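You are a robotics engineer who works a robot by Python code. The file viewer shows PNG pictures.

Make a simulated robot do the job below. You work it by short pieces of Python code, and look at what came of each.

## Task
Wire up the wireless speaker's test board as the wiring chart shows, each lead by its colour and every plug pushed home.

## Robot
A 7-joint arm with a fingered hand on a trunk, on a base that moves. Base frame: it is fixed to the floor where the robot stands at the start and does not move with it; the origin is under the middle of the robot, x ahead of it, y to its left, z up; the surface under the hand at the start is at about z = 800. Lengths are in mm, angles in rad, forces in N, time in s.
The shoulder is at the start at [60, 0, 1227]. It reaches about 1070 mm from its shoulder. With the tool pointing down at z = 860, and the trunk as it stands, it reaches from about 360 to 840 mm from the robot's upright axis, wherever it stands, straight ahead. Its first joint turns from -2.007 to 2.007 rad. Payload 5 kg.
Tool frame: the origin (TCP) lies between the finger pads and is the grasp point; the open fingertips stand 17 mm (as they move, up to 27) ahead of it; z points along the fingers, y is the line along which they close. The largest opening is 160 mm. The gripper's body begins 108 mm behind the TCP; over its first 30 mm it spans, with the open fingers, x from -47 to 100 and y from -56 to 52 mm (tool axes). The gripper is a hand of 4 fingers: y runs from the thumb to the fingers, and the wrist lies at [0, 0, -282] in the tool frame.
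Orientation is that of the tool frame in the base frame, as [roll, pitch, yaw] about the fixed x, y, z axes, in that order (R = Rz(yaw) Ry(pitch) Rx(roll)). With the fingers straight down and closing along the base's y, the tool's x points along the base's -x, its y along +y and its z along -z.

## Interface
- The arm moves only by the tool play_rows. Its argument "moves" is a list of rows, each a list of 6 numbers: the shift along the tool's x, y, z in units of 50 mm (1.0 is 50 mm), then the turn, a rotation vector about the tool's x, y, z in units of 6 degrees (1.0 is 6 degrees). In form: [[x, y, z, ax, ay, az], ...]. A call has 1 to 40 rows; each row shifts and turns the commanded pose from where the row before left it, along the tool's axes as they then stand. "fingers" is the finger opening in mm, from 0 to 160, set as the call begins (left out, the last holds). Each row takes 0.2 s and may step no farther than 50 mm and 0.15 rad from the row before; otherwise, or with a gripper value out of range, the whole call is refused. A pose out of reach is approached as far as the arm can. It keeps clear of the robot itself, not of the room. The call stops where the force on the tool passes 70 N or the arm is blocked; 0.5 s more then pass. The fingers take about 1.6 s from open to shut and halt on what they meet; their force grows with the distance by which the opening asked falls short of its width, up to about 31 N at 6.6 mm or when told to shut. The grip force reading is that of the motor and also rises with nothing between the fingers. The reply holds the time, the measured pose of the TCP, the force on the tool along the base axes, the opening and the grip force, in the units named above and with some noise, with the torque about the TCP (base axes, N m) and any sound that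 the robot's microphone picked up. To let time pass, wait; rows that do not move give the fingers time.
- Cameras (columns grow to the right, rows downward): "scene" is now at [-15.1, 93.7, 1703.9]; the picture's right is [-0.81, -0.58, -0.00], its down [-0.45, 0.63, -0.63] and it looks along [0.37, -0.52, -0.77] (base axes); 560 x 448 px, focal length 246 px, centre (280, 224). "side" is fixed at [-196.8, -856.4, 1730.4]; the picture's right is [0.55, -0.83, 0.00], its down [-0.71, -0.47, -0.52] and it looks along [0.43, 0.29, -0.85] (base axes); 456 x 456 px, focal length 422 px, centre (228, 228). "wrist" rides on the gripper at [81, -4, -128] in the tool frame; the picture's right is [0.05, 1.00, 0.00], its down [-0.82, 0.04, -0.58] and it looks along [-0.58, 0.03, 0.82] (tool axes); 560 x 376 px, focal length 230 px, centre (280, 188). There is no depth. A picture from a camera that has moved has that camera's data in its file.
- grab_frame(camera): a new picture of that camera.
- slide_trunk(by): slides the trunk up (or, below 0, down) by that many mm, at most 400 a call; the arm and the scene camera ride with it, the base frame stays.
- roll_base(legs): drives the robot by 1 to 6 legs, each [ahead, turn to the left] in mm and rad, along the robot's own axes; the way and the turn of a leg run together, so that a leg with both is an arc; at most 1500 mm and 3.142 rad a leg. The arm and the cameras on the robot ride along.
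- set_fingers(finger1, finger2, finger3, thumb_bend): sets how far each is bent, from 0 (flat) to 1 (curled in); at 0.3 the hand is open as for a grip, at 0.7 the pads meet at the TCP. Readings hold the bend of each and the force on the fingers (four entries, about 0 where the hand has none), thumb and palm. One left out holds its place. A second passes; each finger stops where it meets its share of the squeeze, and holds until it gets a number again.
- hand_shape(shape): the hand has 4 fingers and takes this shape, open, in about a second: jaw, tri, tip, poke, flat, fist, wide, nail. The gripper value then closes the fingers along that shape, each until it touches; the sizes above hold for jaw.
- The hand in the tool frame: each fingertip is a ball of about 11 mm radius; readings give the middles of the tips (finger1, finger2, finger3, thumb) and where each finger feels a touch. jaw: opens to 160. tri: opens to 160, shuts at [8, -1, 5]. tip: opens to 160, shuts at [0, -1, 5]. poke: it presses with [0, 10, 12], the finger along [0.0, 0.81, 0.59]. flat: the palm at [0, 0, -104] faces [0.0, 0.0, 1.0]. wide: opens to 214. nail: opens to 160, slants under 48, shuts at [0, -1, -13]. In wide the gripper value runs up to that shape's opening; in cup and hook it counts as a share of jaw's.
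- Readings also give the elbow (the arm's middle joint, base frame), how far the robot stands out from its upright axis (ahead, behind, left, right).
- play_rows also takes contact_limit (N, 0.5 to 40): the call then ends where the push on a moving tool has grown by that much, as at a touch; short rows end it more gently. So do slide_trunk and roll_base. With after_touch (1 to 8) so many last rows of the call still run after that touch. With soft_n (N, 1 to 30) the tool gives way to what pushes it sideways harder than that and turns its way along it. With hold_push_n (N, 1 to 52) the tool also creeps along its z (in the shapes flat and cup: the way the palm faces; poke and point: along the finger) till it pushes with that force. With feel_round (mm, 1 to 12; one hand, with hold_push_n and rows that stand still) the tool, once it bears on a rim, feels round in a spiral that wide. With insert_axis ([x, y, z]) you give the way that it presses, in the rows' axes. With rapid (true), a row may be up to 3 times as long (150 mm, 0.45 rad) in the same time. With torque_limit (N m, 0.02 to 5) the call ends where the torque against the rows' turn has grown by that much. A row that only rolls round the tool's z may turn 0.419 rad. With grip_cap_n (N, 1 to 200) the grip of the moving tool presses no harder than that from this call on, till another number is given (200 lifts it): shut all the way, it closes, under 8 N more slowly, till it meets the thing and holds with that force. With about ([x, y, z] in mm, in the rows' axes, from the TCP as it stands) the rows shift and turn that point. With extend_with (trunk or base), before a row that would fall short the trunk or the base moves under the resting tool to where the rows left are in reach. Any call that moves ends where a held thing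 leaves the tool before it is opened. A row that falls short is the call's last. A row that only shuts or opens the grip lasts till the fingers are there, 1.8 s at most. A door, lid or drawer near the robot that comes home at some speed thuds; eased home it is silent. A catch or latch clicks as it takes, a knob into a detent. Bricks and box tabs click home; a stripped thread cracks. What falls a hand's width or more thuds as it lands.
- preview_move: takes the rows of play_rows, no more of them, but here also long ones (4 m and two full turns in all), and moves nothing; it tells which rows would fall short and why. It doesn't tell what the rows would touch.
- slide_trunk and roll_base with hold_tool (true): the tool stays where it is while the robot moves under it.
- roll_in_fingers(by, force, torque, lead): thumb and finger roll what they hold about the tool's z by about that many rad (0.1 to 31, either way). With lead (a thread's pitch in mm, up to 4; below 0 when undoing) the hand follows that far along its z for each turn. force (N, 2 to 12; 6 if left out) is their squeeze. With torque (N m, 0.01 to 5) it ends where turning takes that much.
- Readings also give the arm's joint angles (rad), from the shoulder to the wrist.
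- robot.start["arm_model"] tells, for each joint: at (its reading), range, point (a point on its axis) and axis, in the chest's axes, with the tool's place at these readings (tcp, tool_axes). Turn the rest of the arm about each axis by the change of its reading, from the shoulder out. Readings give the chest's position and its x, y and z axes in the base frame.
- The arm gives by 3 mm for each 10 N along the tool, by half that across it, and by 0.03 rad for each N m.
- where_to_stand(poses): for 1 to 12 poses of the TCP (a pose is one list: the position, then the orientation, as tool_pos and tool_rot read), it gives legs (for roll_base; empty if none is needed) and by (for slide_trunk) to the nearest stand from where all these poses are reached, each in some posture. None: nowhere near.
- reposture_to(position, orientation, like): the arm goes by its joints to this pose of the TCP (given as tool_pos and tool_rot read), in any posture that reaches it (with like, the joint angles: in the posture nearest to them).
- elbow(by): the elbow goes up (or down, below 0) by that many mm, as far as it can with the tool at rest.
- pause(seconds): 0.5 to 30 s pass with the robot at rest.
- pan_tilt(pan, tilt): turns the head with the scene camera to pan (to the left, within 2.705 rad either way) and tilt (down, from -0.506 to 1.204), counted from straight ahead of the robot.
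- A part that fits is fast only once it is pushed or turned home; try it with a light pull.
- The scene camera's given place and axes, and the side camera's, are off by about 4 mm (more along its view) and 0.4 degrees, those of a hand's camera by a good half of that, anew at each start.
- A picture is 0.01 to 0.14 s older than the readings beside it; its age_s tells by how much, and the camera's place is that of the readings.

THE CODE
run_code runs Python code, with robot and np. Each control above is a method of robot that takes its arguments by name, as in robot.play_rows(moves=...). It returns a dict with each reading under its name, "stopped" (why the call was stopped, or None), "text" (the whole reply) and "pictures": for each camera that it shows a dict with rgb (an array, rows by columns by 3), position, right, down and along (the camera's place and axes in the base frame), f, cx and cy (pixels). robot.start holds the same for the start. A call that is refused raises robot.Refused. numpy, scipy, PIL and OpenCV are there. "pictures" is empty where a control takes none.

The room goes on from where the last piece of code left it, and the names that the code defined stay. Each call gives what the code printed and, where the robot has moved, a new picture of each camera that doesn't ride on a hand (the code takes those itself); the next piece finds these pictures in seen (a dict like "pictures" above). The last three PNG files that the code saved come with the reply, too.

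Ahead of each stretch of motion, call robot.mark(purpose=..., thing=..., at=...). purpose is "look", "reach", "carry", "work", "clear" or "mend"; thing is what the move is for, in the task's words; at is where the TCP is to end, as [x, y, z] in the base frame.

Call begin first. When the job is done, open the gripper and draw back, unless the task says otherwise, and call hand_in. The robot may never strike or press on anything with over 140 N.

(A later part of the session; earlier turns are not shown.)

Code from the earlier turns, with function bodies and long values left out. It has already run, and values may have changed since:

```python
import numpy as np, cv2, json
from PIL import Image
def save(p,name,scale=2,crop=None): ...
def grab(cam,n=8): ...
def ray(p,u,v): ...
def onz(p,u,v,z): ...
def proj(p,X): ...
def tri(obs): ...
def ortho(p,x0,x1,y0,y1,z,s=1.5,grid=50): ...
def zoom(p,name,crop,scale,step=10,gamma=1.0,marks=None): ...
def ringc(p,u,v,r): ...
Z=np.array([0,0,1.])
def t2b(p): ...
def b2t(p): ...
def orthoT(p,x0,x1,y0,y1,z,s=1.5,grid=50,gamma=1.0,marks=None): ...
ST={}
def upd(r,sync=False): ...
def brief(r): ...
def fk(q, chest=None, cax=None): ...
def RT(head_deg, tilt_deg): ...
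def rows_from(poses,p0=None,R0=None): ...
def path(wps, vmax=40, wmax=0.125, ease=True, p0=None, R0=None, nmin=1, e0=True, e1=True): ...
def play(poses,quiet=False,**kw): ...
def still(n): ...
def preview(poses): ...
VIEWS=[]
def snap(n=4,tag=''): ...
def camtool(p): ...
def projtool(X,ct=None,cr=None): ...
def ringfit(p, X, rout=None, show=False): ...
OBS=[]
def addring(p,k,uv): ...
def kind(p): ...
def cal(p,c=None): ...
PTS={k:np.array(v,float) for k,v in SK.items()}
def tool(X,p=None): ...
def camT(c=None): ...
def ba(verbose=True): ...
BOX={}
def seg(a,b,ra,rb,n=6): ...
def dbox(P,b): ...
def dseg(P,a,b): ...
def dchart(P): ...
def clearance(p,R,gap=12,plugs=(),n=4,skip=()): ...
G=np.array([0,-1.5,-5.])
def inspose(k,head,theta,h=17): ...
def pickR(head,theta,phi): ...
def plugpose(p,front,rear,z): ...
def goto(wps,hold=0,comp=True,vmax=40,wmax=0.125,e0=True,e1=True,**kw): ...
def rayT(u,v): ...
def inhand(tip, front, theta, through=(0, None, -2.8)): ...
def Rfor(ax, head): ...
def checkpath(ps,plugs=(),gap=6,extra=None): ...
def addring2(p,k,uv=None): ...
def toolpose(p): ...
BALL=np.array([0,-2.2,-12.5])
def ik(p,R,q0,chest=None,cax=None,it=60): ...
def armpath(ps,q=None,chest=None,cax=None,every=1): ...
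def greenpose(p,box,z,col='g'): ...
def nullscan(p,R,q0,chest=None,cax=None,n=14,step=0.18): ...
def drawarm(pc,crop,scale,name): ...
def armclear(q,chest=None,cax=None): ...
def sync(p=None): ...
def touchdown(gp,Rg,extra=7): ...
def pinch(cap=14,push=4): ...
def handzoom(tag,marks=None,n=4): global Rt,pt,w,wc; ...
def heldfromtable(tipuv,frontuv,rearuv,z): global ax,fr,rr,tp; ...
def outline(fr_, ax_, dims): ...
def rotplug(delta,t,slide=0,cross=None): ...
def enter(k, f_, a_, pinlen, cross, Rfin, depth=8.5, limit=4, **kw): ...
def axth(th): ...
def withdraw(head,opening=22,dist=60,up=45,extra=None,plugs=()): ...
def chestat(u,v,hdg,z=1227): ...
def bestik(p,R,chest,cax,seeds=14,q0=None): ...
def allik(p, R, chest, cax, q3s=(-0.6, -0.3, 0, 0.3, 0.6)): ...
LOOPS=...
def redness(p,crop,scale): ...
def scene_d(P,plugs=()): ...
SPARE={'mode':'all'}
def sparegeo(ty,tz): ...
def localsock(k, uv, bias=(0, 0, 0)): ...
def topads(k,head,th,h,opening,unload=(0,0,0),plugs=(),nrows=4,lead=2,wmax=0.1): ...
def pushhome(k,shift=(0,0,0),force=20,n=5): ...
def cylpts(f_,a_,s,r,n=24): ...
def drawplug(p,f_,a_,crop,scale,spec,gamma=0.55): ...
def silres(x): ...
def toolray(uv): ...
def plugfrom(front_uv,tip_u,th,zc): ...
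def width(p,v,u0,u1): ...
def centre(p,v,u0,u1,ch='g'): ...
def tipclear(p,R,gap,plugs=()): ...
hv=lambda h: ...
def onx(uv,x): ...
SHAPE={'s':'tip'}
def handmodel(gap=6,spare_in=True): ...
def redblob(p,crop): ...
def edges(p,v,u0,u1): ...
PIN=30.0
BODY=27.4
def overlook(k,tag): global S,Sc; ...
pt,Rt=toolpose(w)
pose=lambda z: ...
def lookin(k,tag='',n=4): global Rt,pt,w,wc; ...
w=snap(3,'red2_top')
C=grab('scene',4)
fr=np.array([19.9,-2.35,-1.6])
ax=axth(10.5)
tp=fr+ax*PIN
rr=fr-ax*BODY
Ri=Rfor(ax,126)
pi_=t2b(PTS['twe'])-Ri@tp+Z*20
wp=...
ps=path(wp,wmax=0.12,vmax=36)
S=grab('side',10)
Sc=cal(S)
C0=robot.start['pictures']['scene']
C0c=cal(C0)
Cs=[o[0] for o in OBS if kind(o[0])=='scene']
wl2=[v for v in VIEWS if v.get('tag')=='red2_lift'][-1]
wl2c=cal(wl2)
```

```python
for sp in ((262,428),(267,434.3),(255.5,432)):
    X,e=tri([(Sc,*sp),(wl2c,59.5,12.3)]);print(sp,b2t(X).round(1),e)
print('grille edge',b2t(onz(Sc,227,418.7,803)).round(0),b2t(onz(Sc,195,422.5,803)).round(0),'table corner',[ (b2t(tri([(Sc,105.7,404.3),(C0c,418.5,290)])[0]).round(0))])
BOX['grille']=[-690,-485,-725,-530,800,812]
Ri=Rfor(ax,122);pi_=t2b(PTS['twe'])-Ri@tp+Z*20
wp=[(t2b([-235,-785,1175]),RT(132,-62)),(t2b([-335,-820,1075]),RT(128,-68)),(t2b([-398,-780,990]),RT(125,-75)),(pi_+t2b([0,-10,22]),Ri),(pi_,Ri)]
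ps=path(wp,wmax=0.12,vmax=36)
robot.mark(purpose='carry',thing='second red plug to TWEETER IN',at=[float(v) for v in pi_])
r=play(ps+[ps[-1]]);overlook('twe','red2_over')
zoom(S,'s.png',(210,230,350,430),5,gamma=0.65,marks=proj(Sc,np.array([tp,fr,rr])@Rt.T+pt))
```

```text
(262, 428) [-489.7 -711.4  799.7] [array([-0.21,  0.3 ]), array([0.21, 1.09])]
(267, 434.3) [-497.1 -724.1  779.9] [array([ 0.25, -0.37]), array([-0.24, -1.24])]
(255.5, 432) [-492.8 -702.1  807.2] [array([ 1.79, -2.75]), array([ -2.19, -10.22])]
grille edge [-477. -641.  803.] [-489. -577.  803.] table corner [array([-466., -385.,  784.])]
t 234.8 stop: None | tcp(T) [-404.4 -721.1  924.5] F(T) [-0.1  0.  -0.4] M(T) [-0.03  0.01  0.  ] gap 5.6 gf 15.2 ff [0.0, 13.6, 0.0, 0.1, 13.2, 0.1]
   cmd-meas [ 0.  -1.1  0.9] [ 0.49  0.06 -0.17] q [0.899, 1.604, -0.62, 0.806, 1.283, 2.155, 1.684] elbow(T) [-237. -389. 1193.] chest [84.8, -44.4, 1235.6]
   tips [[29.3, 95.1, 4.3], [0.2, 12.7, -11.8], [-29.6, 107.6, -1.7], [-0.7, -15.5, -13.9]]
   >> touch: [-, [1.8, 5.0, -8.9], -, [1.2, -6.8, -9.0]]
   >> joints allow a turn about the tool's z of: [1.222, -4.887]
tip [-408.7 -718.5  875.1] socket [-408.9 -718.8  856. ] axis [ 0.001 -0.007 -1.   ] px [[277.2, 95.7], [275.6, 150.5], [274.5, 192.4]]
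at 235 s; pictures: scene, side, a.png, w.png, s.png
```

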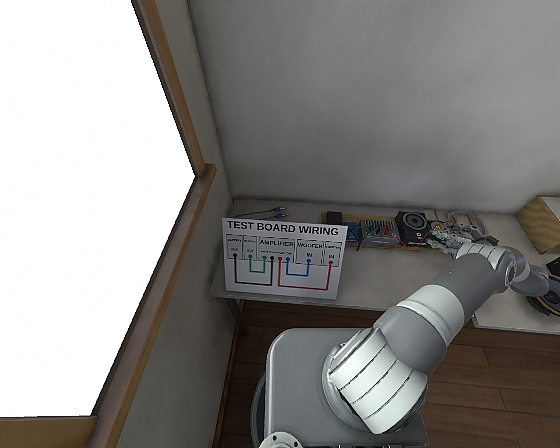

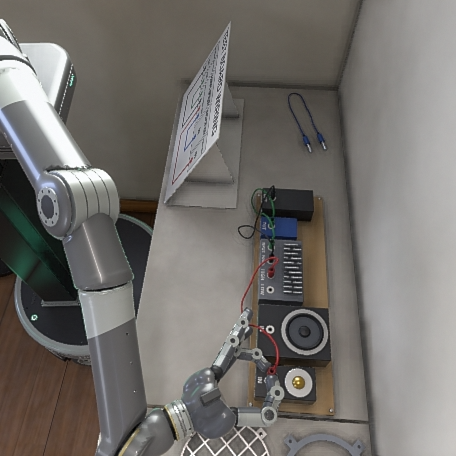

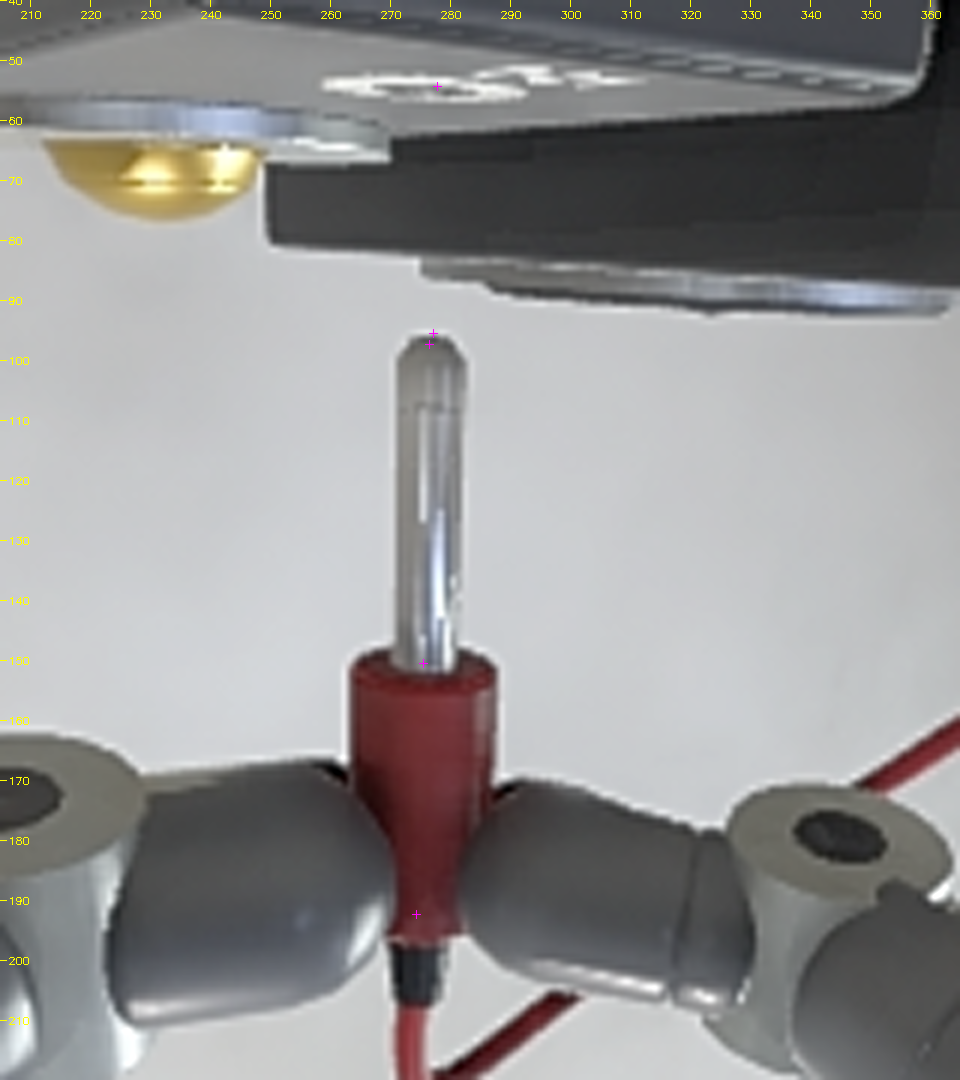

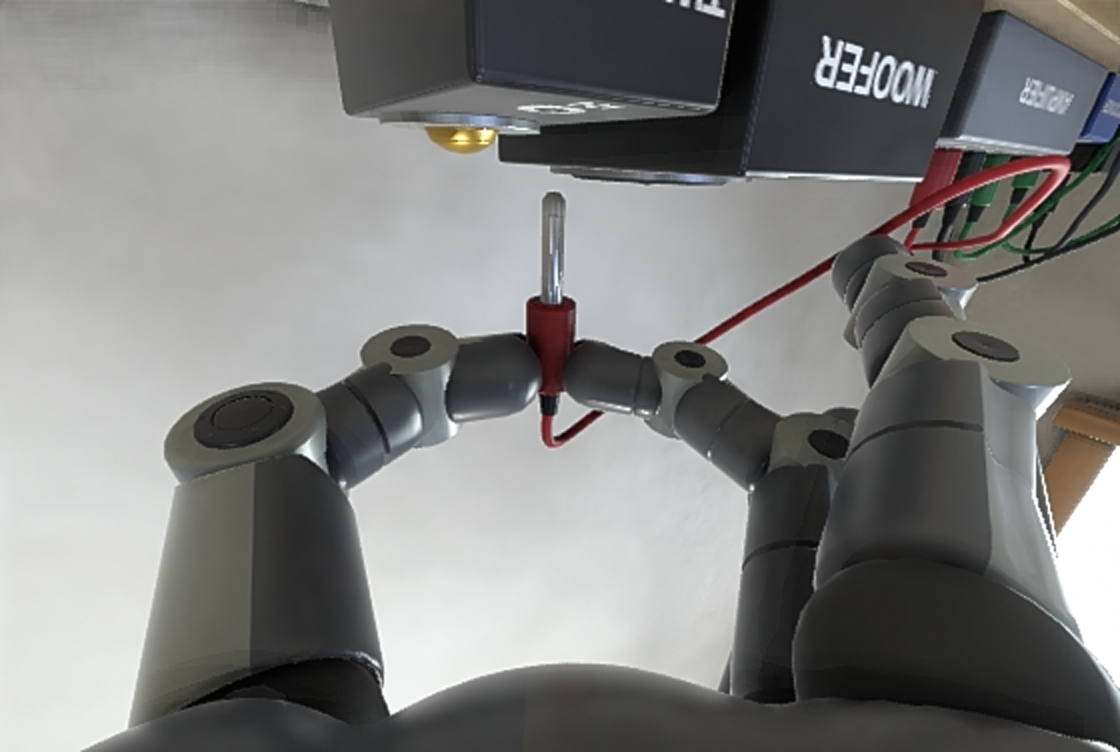

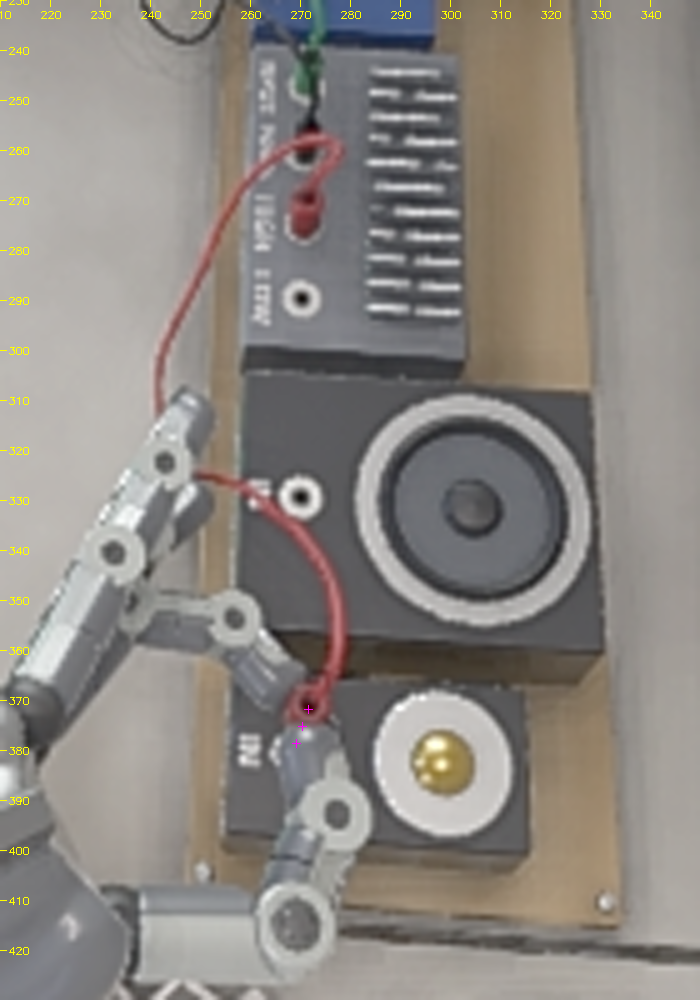

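```python
sync(w);Rf=Rt.copy()
s_=t2b(PTS['twe'])+hv(212)*0.9+hv(122)*0.3
pose=lambda z:(s_+Z*z-Rf@tp,Rf)
ps=[pose(z) for z in (15,10.5,6.5,3.5,1.5,0,-1.5,-3,-5,-7.5,-10.5,-13,-14.5)]
print(clearance(*ps[-1],6,['high'],4))
robot.mark(purpose='work',thing='red plug into TWEETER IN',at=[float(v) for v in ps[-1][0]])
r=play(ps,contact_limit=6)
lookin('twe','red2_in',n=6);save(w,'w.png',2)
```

```text
[(2.0, 'cam', 'm_grille'), (11.0, 'spare', 'm_woo'), (14.0, 'cam', 'table'), (19.0, 'hubs', 'm_woo')]
t 237.7 stop: None | tcp(T) [-403.9 -721.6  891.9] F(T) [-1.2  0.5  5. ] M(T) [0.01 0.06 0.03] gap 5.8 gf 15.1 ff [0.0, 13.5, 0.0, 0.0, 14.7, 0.0]
   cmd-meas [-1.5 -0.4 -1. ] [ 0.11 -0.09 -0.13] q [0.934, 1.686, -0.606, 0.693, 1.318, 2.101, 1.728] elbow(T) [-242. -376. 1160.] chest [84.7, -44.1, 1235.7]
   tips [[29.3, 95.1, 4.3], [0.2, 12.2, -12.1], [-29.6, 107.6, -1.7], [-0.3, -16.6, -13.7]]
   >> touch: [-, [-0.2, 4.2, -8.9], -, [2.2, -7.8, -7.9]]
   >> joints allow a turn about the tool's z of: [1.222, -4.887]
tip if unslipped [-408.2 -719.3  844. ] front [-408.1 -719.1  874.1] socket [-408.9 -718.8  856. ]
at 238 s; pictures: scene, side, a.png, w.png
```

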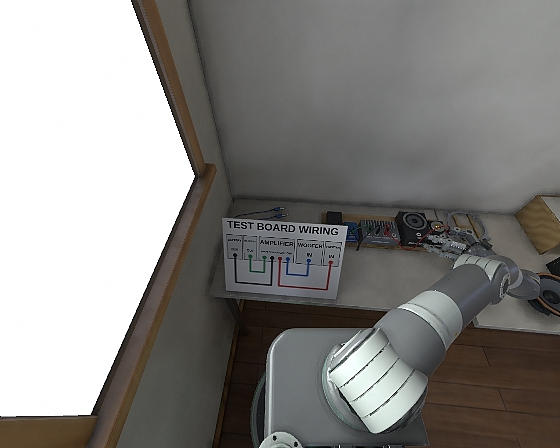

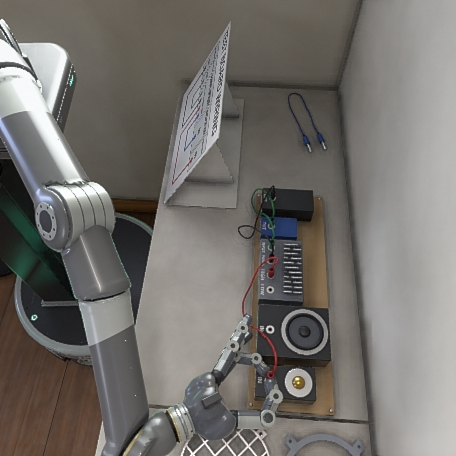

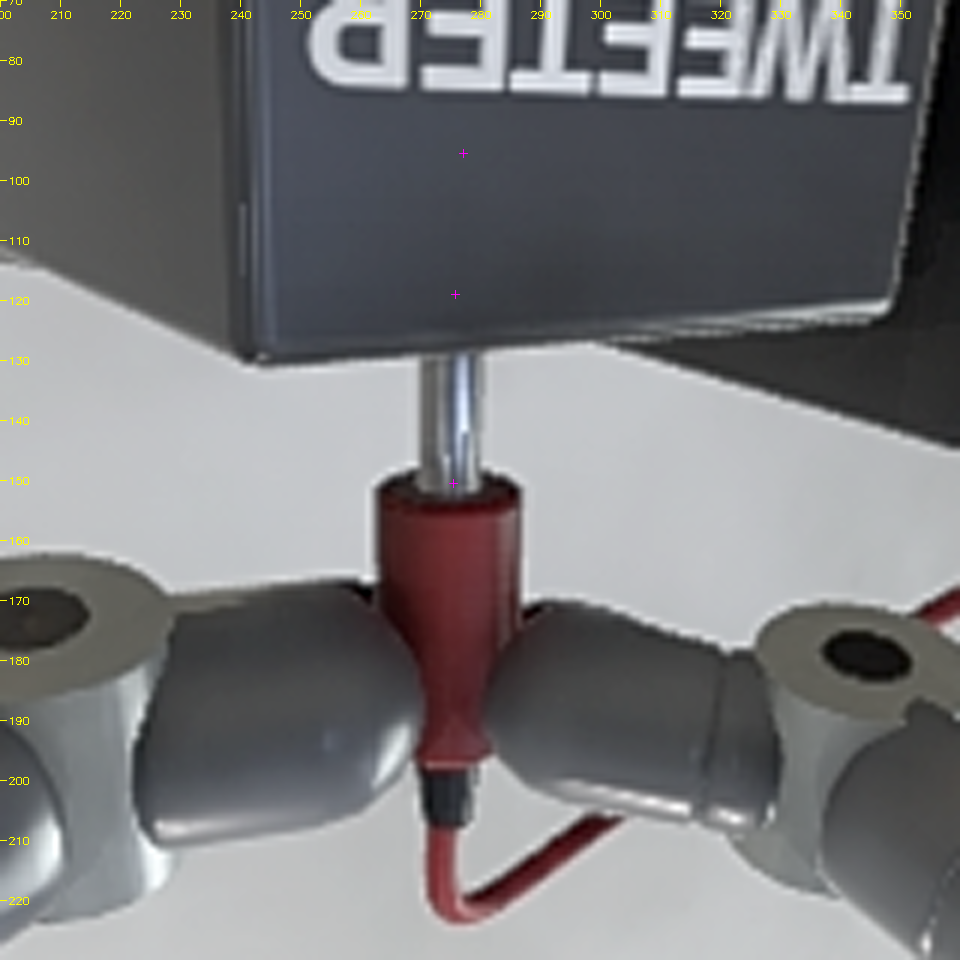

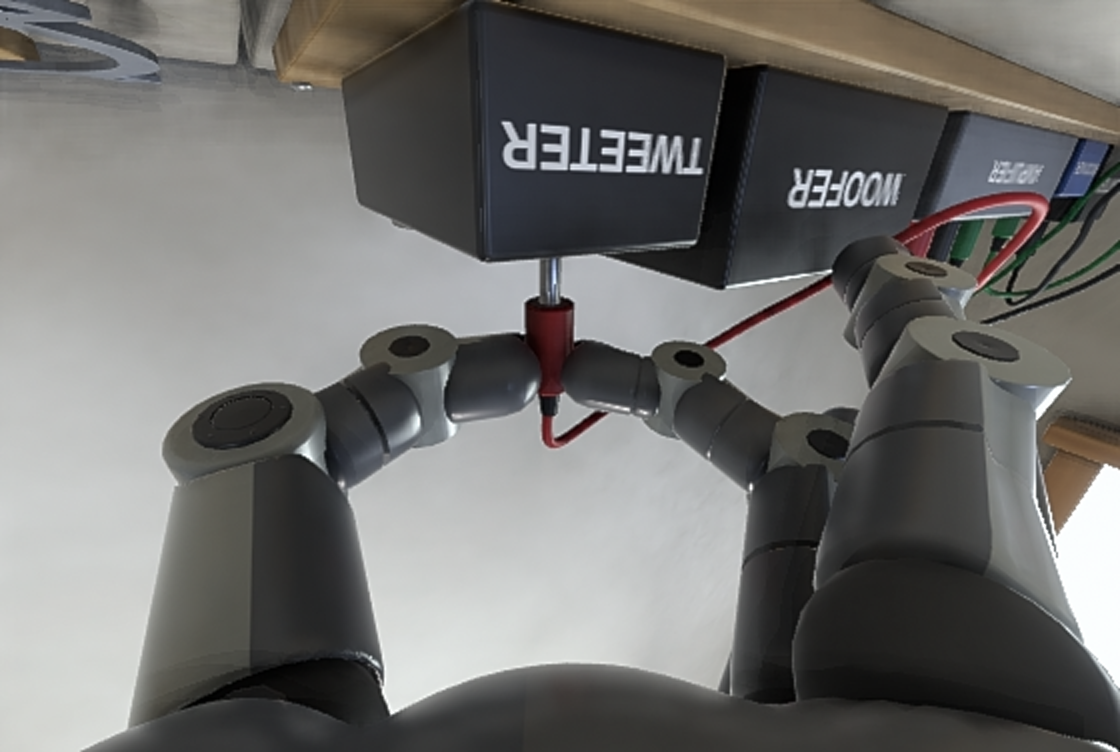

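```python
r=topads('twe',124,29,40.5,20,unload=(-0.8,0.5,-1.0),plugs=['high'],lead=1)
lookin('twe','red2_pads',n=6);print('ball',b2t(pt+Rt@BALL).round(1));save(w,'w.png',2)
```

```text
clear: [(3.0, 'cam', 'm_grille'), (7.0, 'cam', 'm_grille'), (15.0, 'cam', 'm_grille'), (18.0, 'hubs', 'm_woo'), (18.0, 'hubs', 'm_woo'), (18.0, 'hubs', 'm_woo'), (19.0, 'hubs', 'm_woo')]
t 239.5 stop: None | tcp(T) [-399.3 -726.8  890.7] F(T) [-0.5 -0.4 -0.2] M(T) [-0.02  0.    0.  ] gap 20.3 gf 0.1 ff [0.0, 0.0, 0.0, 0.0, 0.0, 0.1]
   cmd-meas [-1.6  0.1 -0.2] [-0.34 -0.18  0.1 ] q [0.778, 1.524, -0.738, 0.901, 1.251, 1.923, 1.831] elbow(T) [-206. -424. 1225.] chest [84.7, -44.4, 1235.6]
   tips [[29.7, 123.6, -14.8], [-0.1, 21.0, -11.8], [-29.3, 123.7, -15.3], [0.1, -22.8, -14.2]]
   >> joints allow a turn about the tool's z of: [1.222, -5.061]
tip if unslipped [-414.3 -712.2  845.1] front [-408.6 -720.   873.5] socket [-408.9 -718.8  856. ]
ball [-408.3 -720.2  896.2]
at 239 s; pictures: scene, side, a.png, w.png
```

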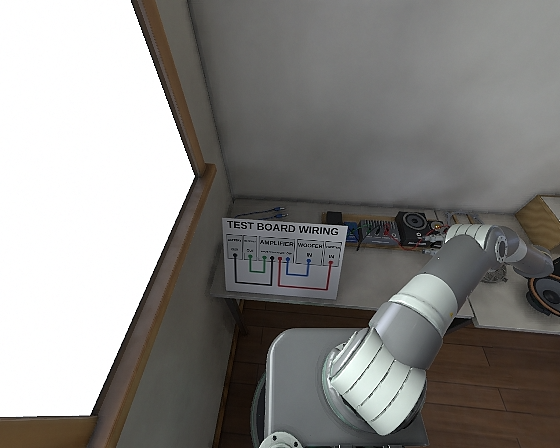

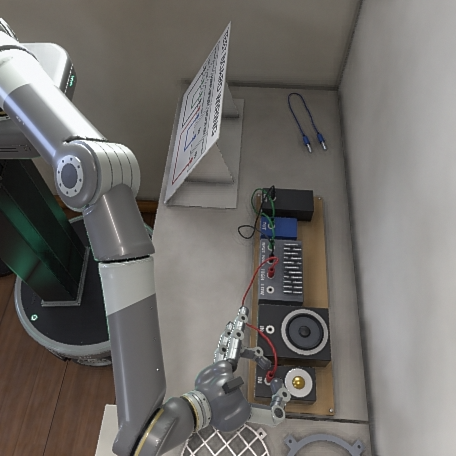

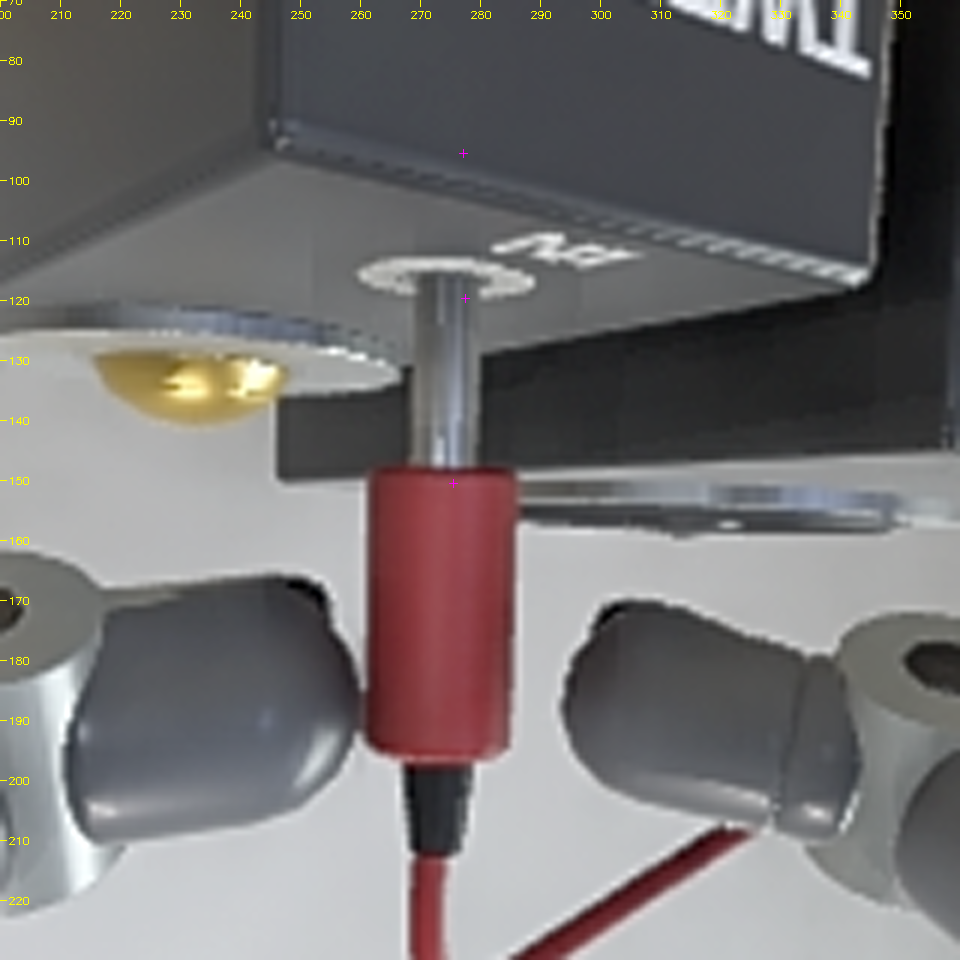

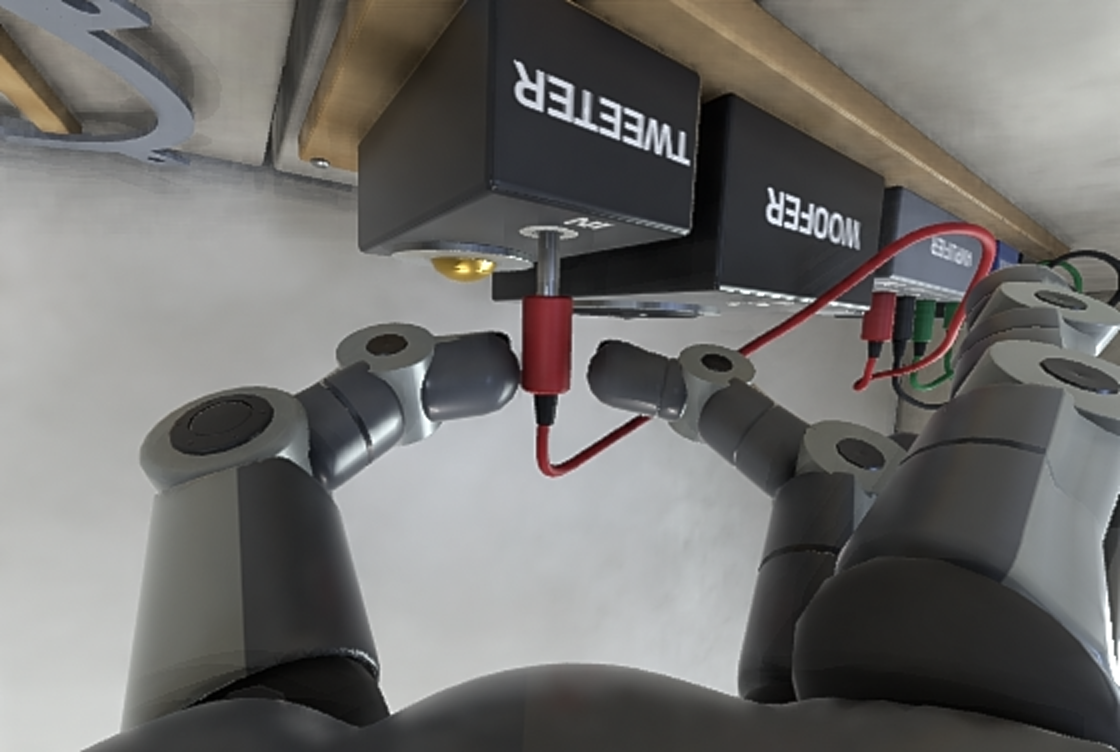

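```python
sync(w)
r=pushhome('twe',b2t(hv(214)*1.6+hv(124)*2.3-Z*1.3),n=9)
```

```text
t 241.5 stop: None | tcp(T) [-402.  -726.3  889.6] F(T) [-1.  -0.1  0.3] M(T) [-0.    0.01  0.01] gap 10.3 gf 31.2 ff [0.0, 25.1, 0.1, 0.0, 25.9, 0.0]
   cmd-meas [-1.  -0.7 -0.9] [ 0.08  0.04 -0.19] q [0.787, 1.534, -0.738, 0.881, 1.253, 1.922, 1.838] elbow(T) [-214. -423. 1223.] chest [84.8, -44.5, 1235.6]
   tips [[30.0, 110.0, -3.7], [0.4, 13.8, -12.8], [-30.1, 110.2, -4.0], [-0.6, -16.7, -14.9]]
   >> mean force: [-0.03, -0.21, 0.11]
   >> touch: [-, [1.5, 7.3, -14.9], -, [0.3, -8.8, -15.5]]
   >> joints allow a turn about the tool's z of: [1.222, -5.061]
t 243.6 stop: None | tcp(T) [-402.  -727.9  867.7] F(T) [ 1.9 -0.6 12.3] M(T) [ 0.16  0.1  -0.01] gap 10.4 gf 30.5 ff [0.0, 27.6, 0.1, 0.0, 27.1, 0.0]
   cmd-meas [0. 0. 0.] [ 0.52 -0.01  0.09] q [0.81, 1.581, -0.726, 0.817, 1.276, 1.892, 1.857] elbow(T) [-218. -414. 1203.] chest [84.8, -42.9, 1235.9]
   tips [[29.9, 97.4, 3.7], [-0.3, 14.3, -13.7], [-29.8, 98.6, 4.4], [0.0, -16.6, -15.8]]
   >> mean force: [0.45, -0.18, 8.1]
   >> touch: [-, [1.0, 7.4, -15.1], -, [0.0, -8.6, -15.3]]
   >> joints allow a turn about the tool's z of: [1.047, -5.061]
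   >> heard: snap
tip if unslipped [-416.1 -714.   824. ] front [-410.4 -721.6  852.5] socket [-408.9 -718.8  856. ]
ball [-410.1 -721.5  875.1]
at 244 s; pictures: scene, side, a.png
```

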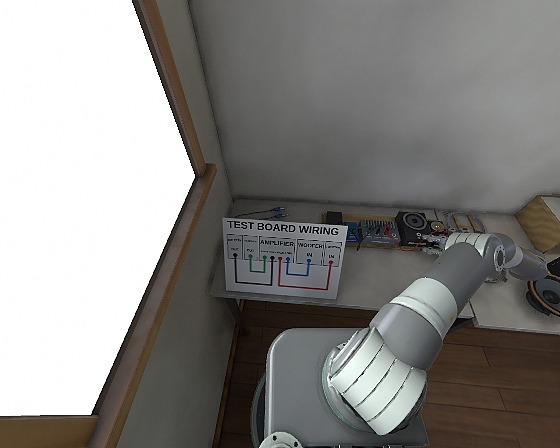

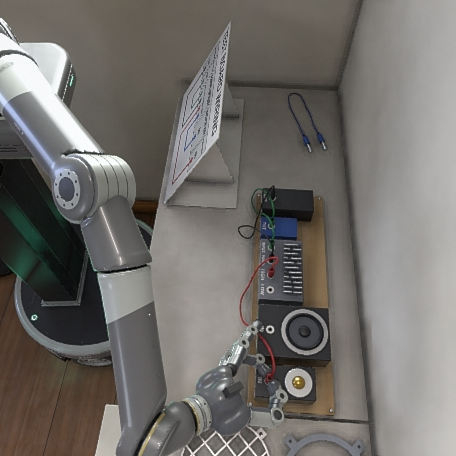

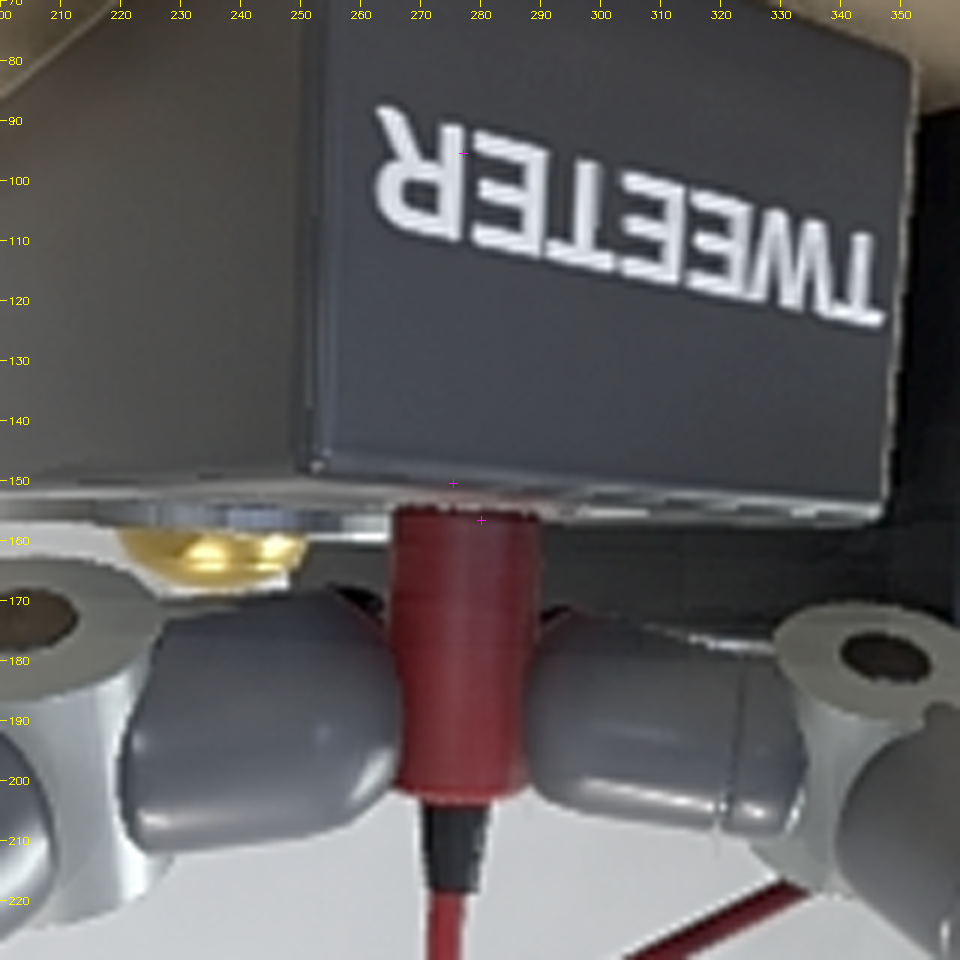

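```python
S=grab('side',16);Sc=cal(S);zoom(S,'s.png',(205,245,325,405),6,gamma=0.65)
Image.fromarray(orthoT(Sc,200,520,-920,-740,807,s=4,gamma=0.75,grid=20)).save('o.png')
save(w,'w.png',2)
LOOPS['red']=[(-177,-718,890),(-165,-728,920),(-155,-705,915),(-185,-670,880),(-250,-650,850),(-300,-660,860),(-340,-700,905),(-385,-725,930),(-409,-719,895)]
sync();p0=ST['pc'].copy();R0=ST['Rc'].copy()
ps=[(p0+Z*0.5+hv(33)*0.4,R0),(p0+Z*1.5+hv(33)*0.8,R0),(p0+Z*4+hv(115)*4,R0),(p0+Z*10+hv(124)*18,R0)]
Rg=pickR(196,13,3.5);gp=t2b([291,-815,806.9]);hover=gp-Rg@G+Z*75+hv(106)*25
wp=[(p0+Z*30+hv(140)*55,R0),(t2b([-440,-670,985]),RT(135,-45)),(t2b([-300,-720,1060]),RT(155,-22)),(t2b([-60,-765,1070]),RT(175,-4)),(t2b([170,-785,1030]),RT(188,7)),(t2b([270,-790,950]),pickR(195,12,2)),(hover,Rg)]
ps+=path(wp,p0=ps[-1][0],R0=R0,e0=False,wmax=0.14,vmax=45);print(len(ps))
SPARE['mode']='out';checkpath(ps[:8],['high'],21);SHAPE['s']='tip';checkpath(ps[8:],['bat','rec','inp','pow','high','twe'],70);SHAPE['s']='nail';armpath(ps,every=3);preview(ps)
```

```text
29
clear: [(3.0, 'f2', 'm_woo'), (3.0, 'hubs', 'm_woo'), (7.0, 'hubs', 'm_woo'), (14.0, 'tips', 'loop_red'), (38.0, 'tips', 'loop_red'), (66.0, 'tips', 'loop_red'), (86.0, 'tips', 'loop_red'), (98.0, 'tips', 'loop_red')]
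clear: [(87.0, 'tips', 'loop_red'), (89.0, 'tips', 'loop_red'), (104.0, 'tips', 'loop_red'), (124.0, 'thumb', 'wallB'), (108.0, 'thumb', 'wallB'), (95.0, 'thumb', 'wallB'), (84.0, 'thumb', 'wallB'), (75.0, 'thumb', 'wallB'), (67.0, 'thumb', 'wallB'), (61.0, 'thumb', 'wallB'), (53.0, 'spare', 'chart'), (53.0, 'thumb', 'wallB'), (49.0, 'thumb', 'wallB'), (46.0, 'thumb', 'wallB'), (43.0, 'thumb', 'wallB'), (41.0, 'thumb', 'wallB'), (40.0, 'thumb', 'wallB'), (39.0, 'thumb', 'wallB'), (39.0, 'thumb', 'wallB'), (39.0, 'thumb', 'wallB'), (39.0, 'thumb', 'wallB')]
arm: [(120, 'm_grille', np.float64(0.0)), (130, 'm_grille', np.float64(0.0)), (256, 'm_grille', np.float64(0.0)), (251, 'wallB', np.float64(0.0)), (166, 'wallB', np.float64(0.0)), (116, 'wallB', np.float64(0.0)), (92, 'wallB', np.float64(0.0)), (84, 'wallB', np.float64(0.0)), (80, 'wallB', np.float64(0.0)), (75, 'wallB', np.float64(0.0))] 
 q end [-0.83  1.53 -1.26  1.04  0.68  1.56  2.37] elbow [ 344. -403. 1239.] wrist [ 348. -788. 1151.]
every row is in reach
fingertips at the last pose, as now bent (base frame): [[540.0, -499.0, 878.0], [623.0, -534.0, 883.0], [579.0, -456.0, 864.0], [645.0, -556.0, 883.0]]
at 244 s; pictures: scene, side, s.png, o.png, w.png
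```

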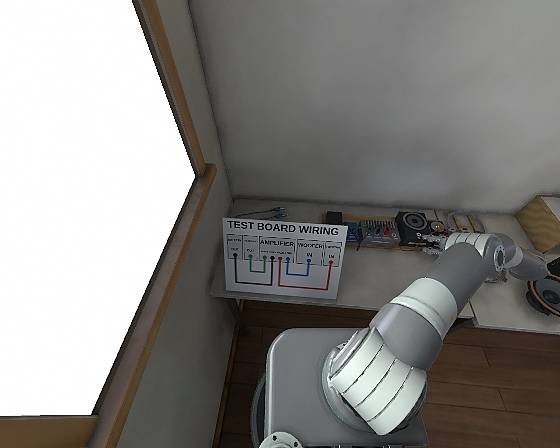

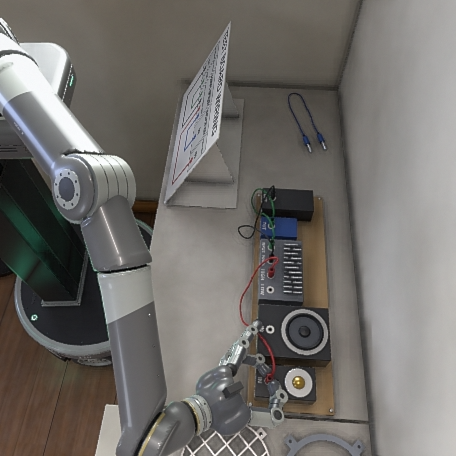

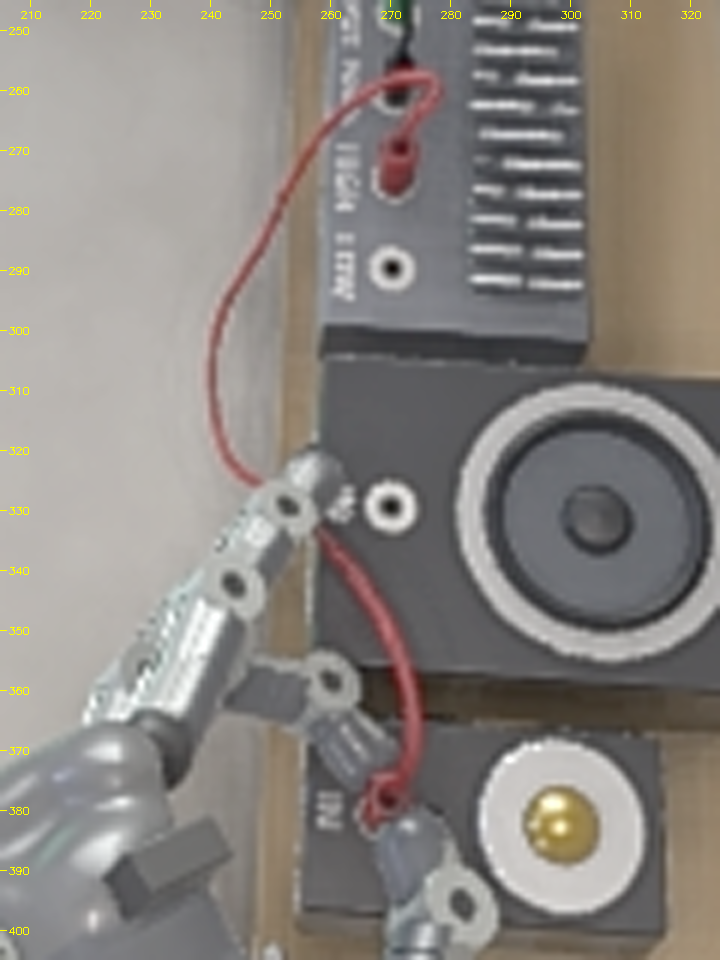

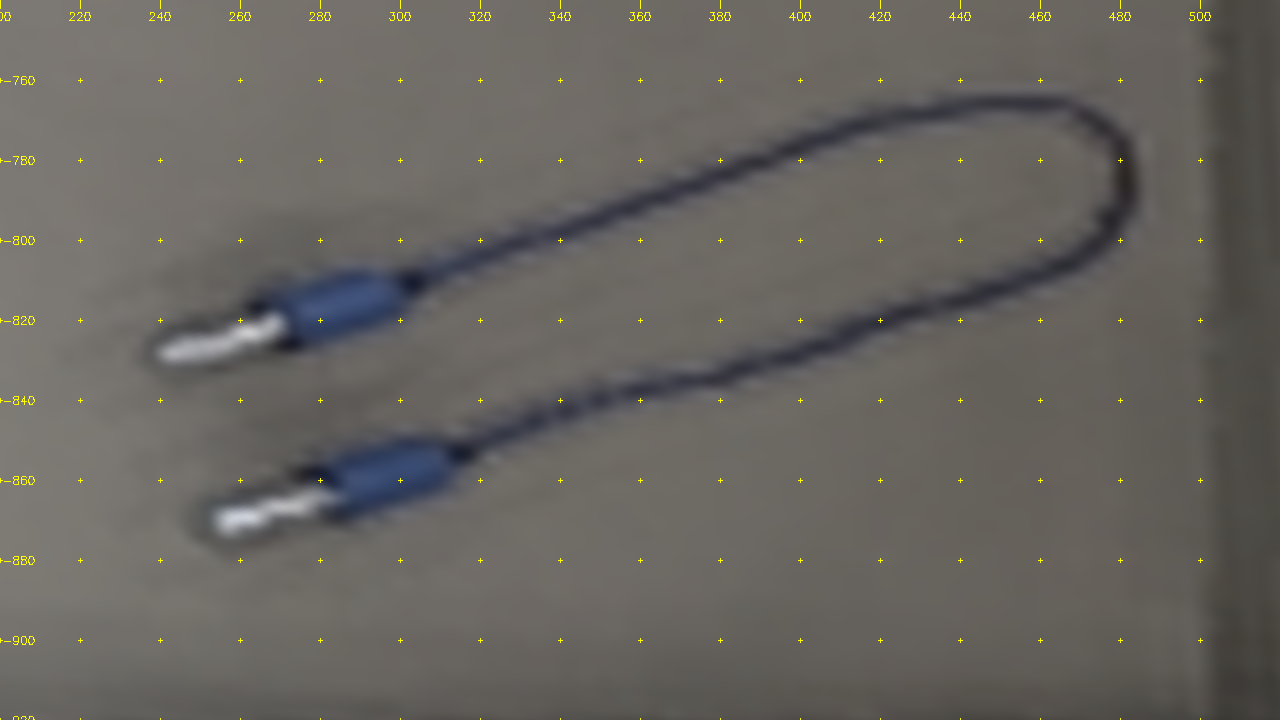

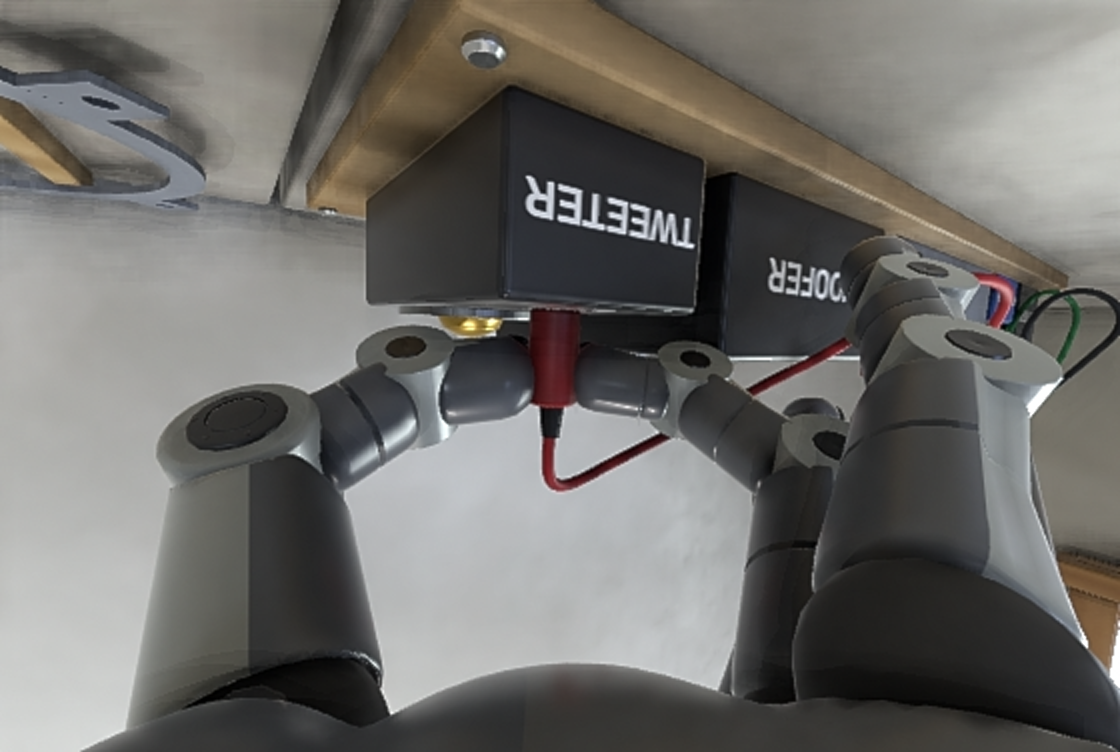

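```python
ST['pc']=p0-Z*1.5;PS=ps
robot.mark(purpose='clear',thing='red plug in TWEETER IN',at=[float(v) for v in ps[6][0]])
r=play(ps[:7],fingers=21)
robot.mark(purpose='reach',thing='blue plug',at=[float(v) for v in gp-Rg@G])
r=play(ps[7:]+[ps[-1]],fingers=70)
print(armclear(np.array(r['joint angles'])))
handzoom('blue_hover',n=8);save(w,'w.png',2)
```

```text
t 246.0 stop: None | tcp(T) [-441.7 -667.4  963.6] F(T) [ 1.5 -0.2  1.1] M(T) [-0.01  0.   -0.01] gap 20.3 gf 0.1 ff [0.0, 0.1, 0.1, 0.0, 0.1, 0.0]
   cmd-meas [0. 0. 0.] [-0.27 -0.2  -0.16] q [0.831, 1.408, -0.84, 0.827, 0.929, 2.072, 1.799] elbow(T) [-225. -405. 1271.] chest [85.4, -45.4, 1236.9]
   tips [[30.2, 124.1, -15.3], [0.4, 21.0, -12.3], [-30.1, 124.5, -14.3], [-0.5, -23.1, -13.3]]
   >> joints allow a turn about the tool's z of: [1.222, -5.411]
t 251.6 stop: None | tcp(T) [ 282.8 -788.1  873.6] F(T) [-0.6 -0.   0.1] M(T) [ 0.05 -0.04  0.01] gap 70.3 gf 0.1 ff [0.1, 0.0, 0.1, 0.0, 0.1, 0.0]
   cmd-meas [-0.3 -1.5  3.5] [-0.43 -0.1  -0.15] q [-0.826, 1.485, -1.197, 1.054, 0.611, 1.525, 2.393] elbow(T) [ 342. -405. 1248.] chest [87.1, -45.1, 1227.4]
   tips [[30.2, 124.1, -15.3], [0.5, 45.9, 5.6], [-29.6, 123.7, -14.9], [0.3, -47.2, 2.5]]
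   >> joints allow a turn about the tool's z of: [0.873, -6.109]
([(73, 'wallB'), (86, 'chart')], array([ 344., -406., 1246.]), array([ 351., -789., 1148.]))
at 252 s; pictures: scene, side, a.png, w.png
```

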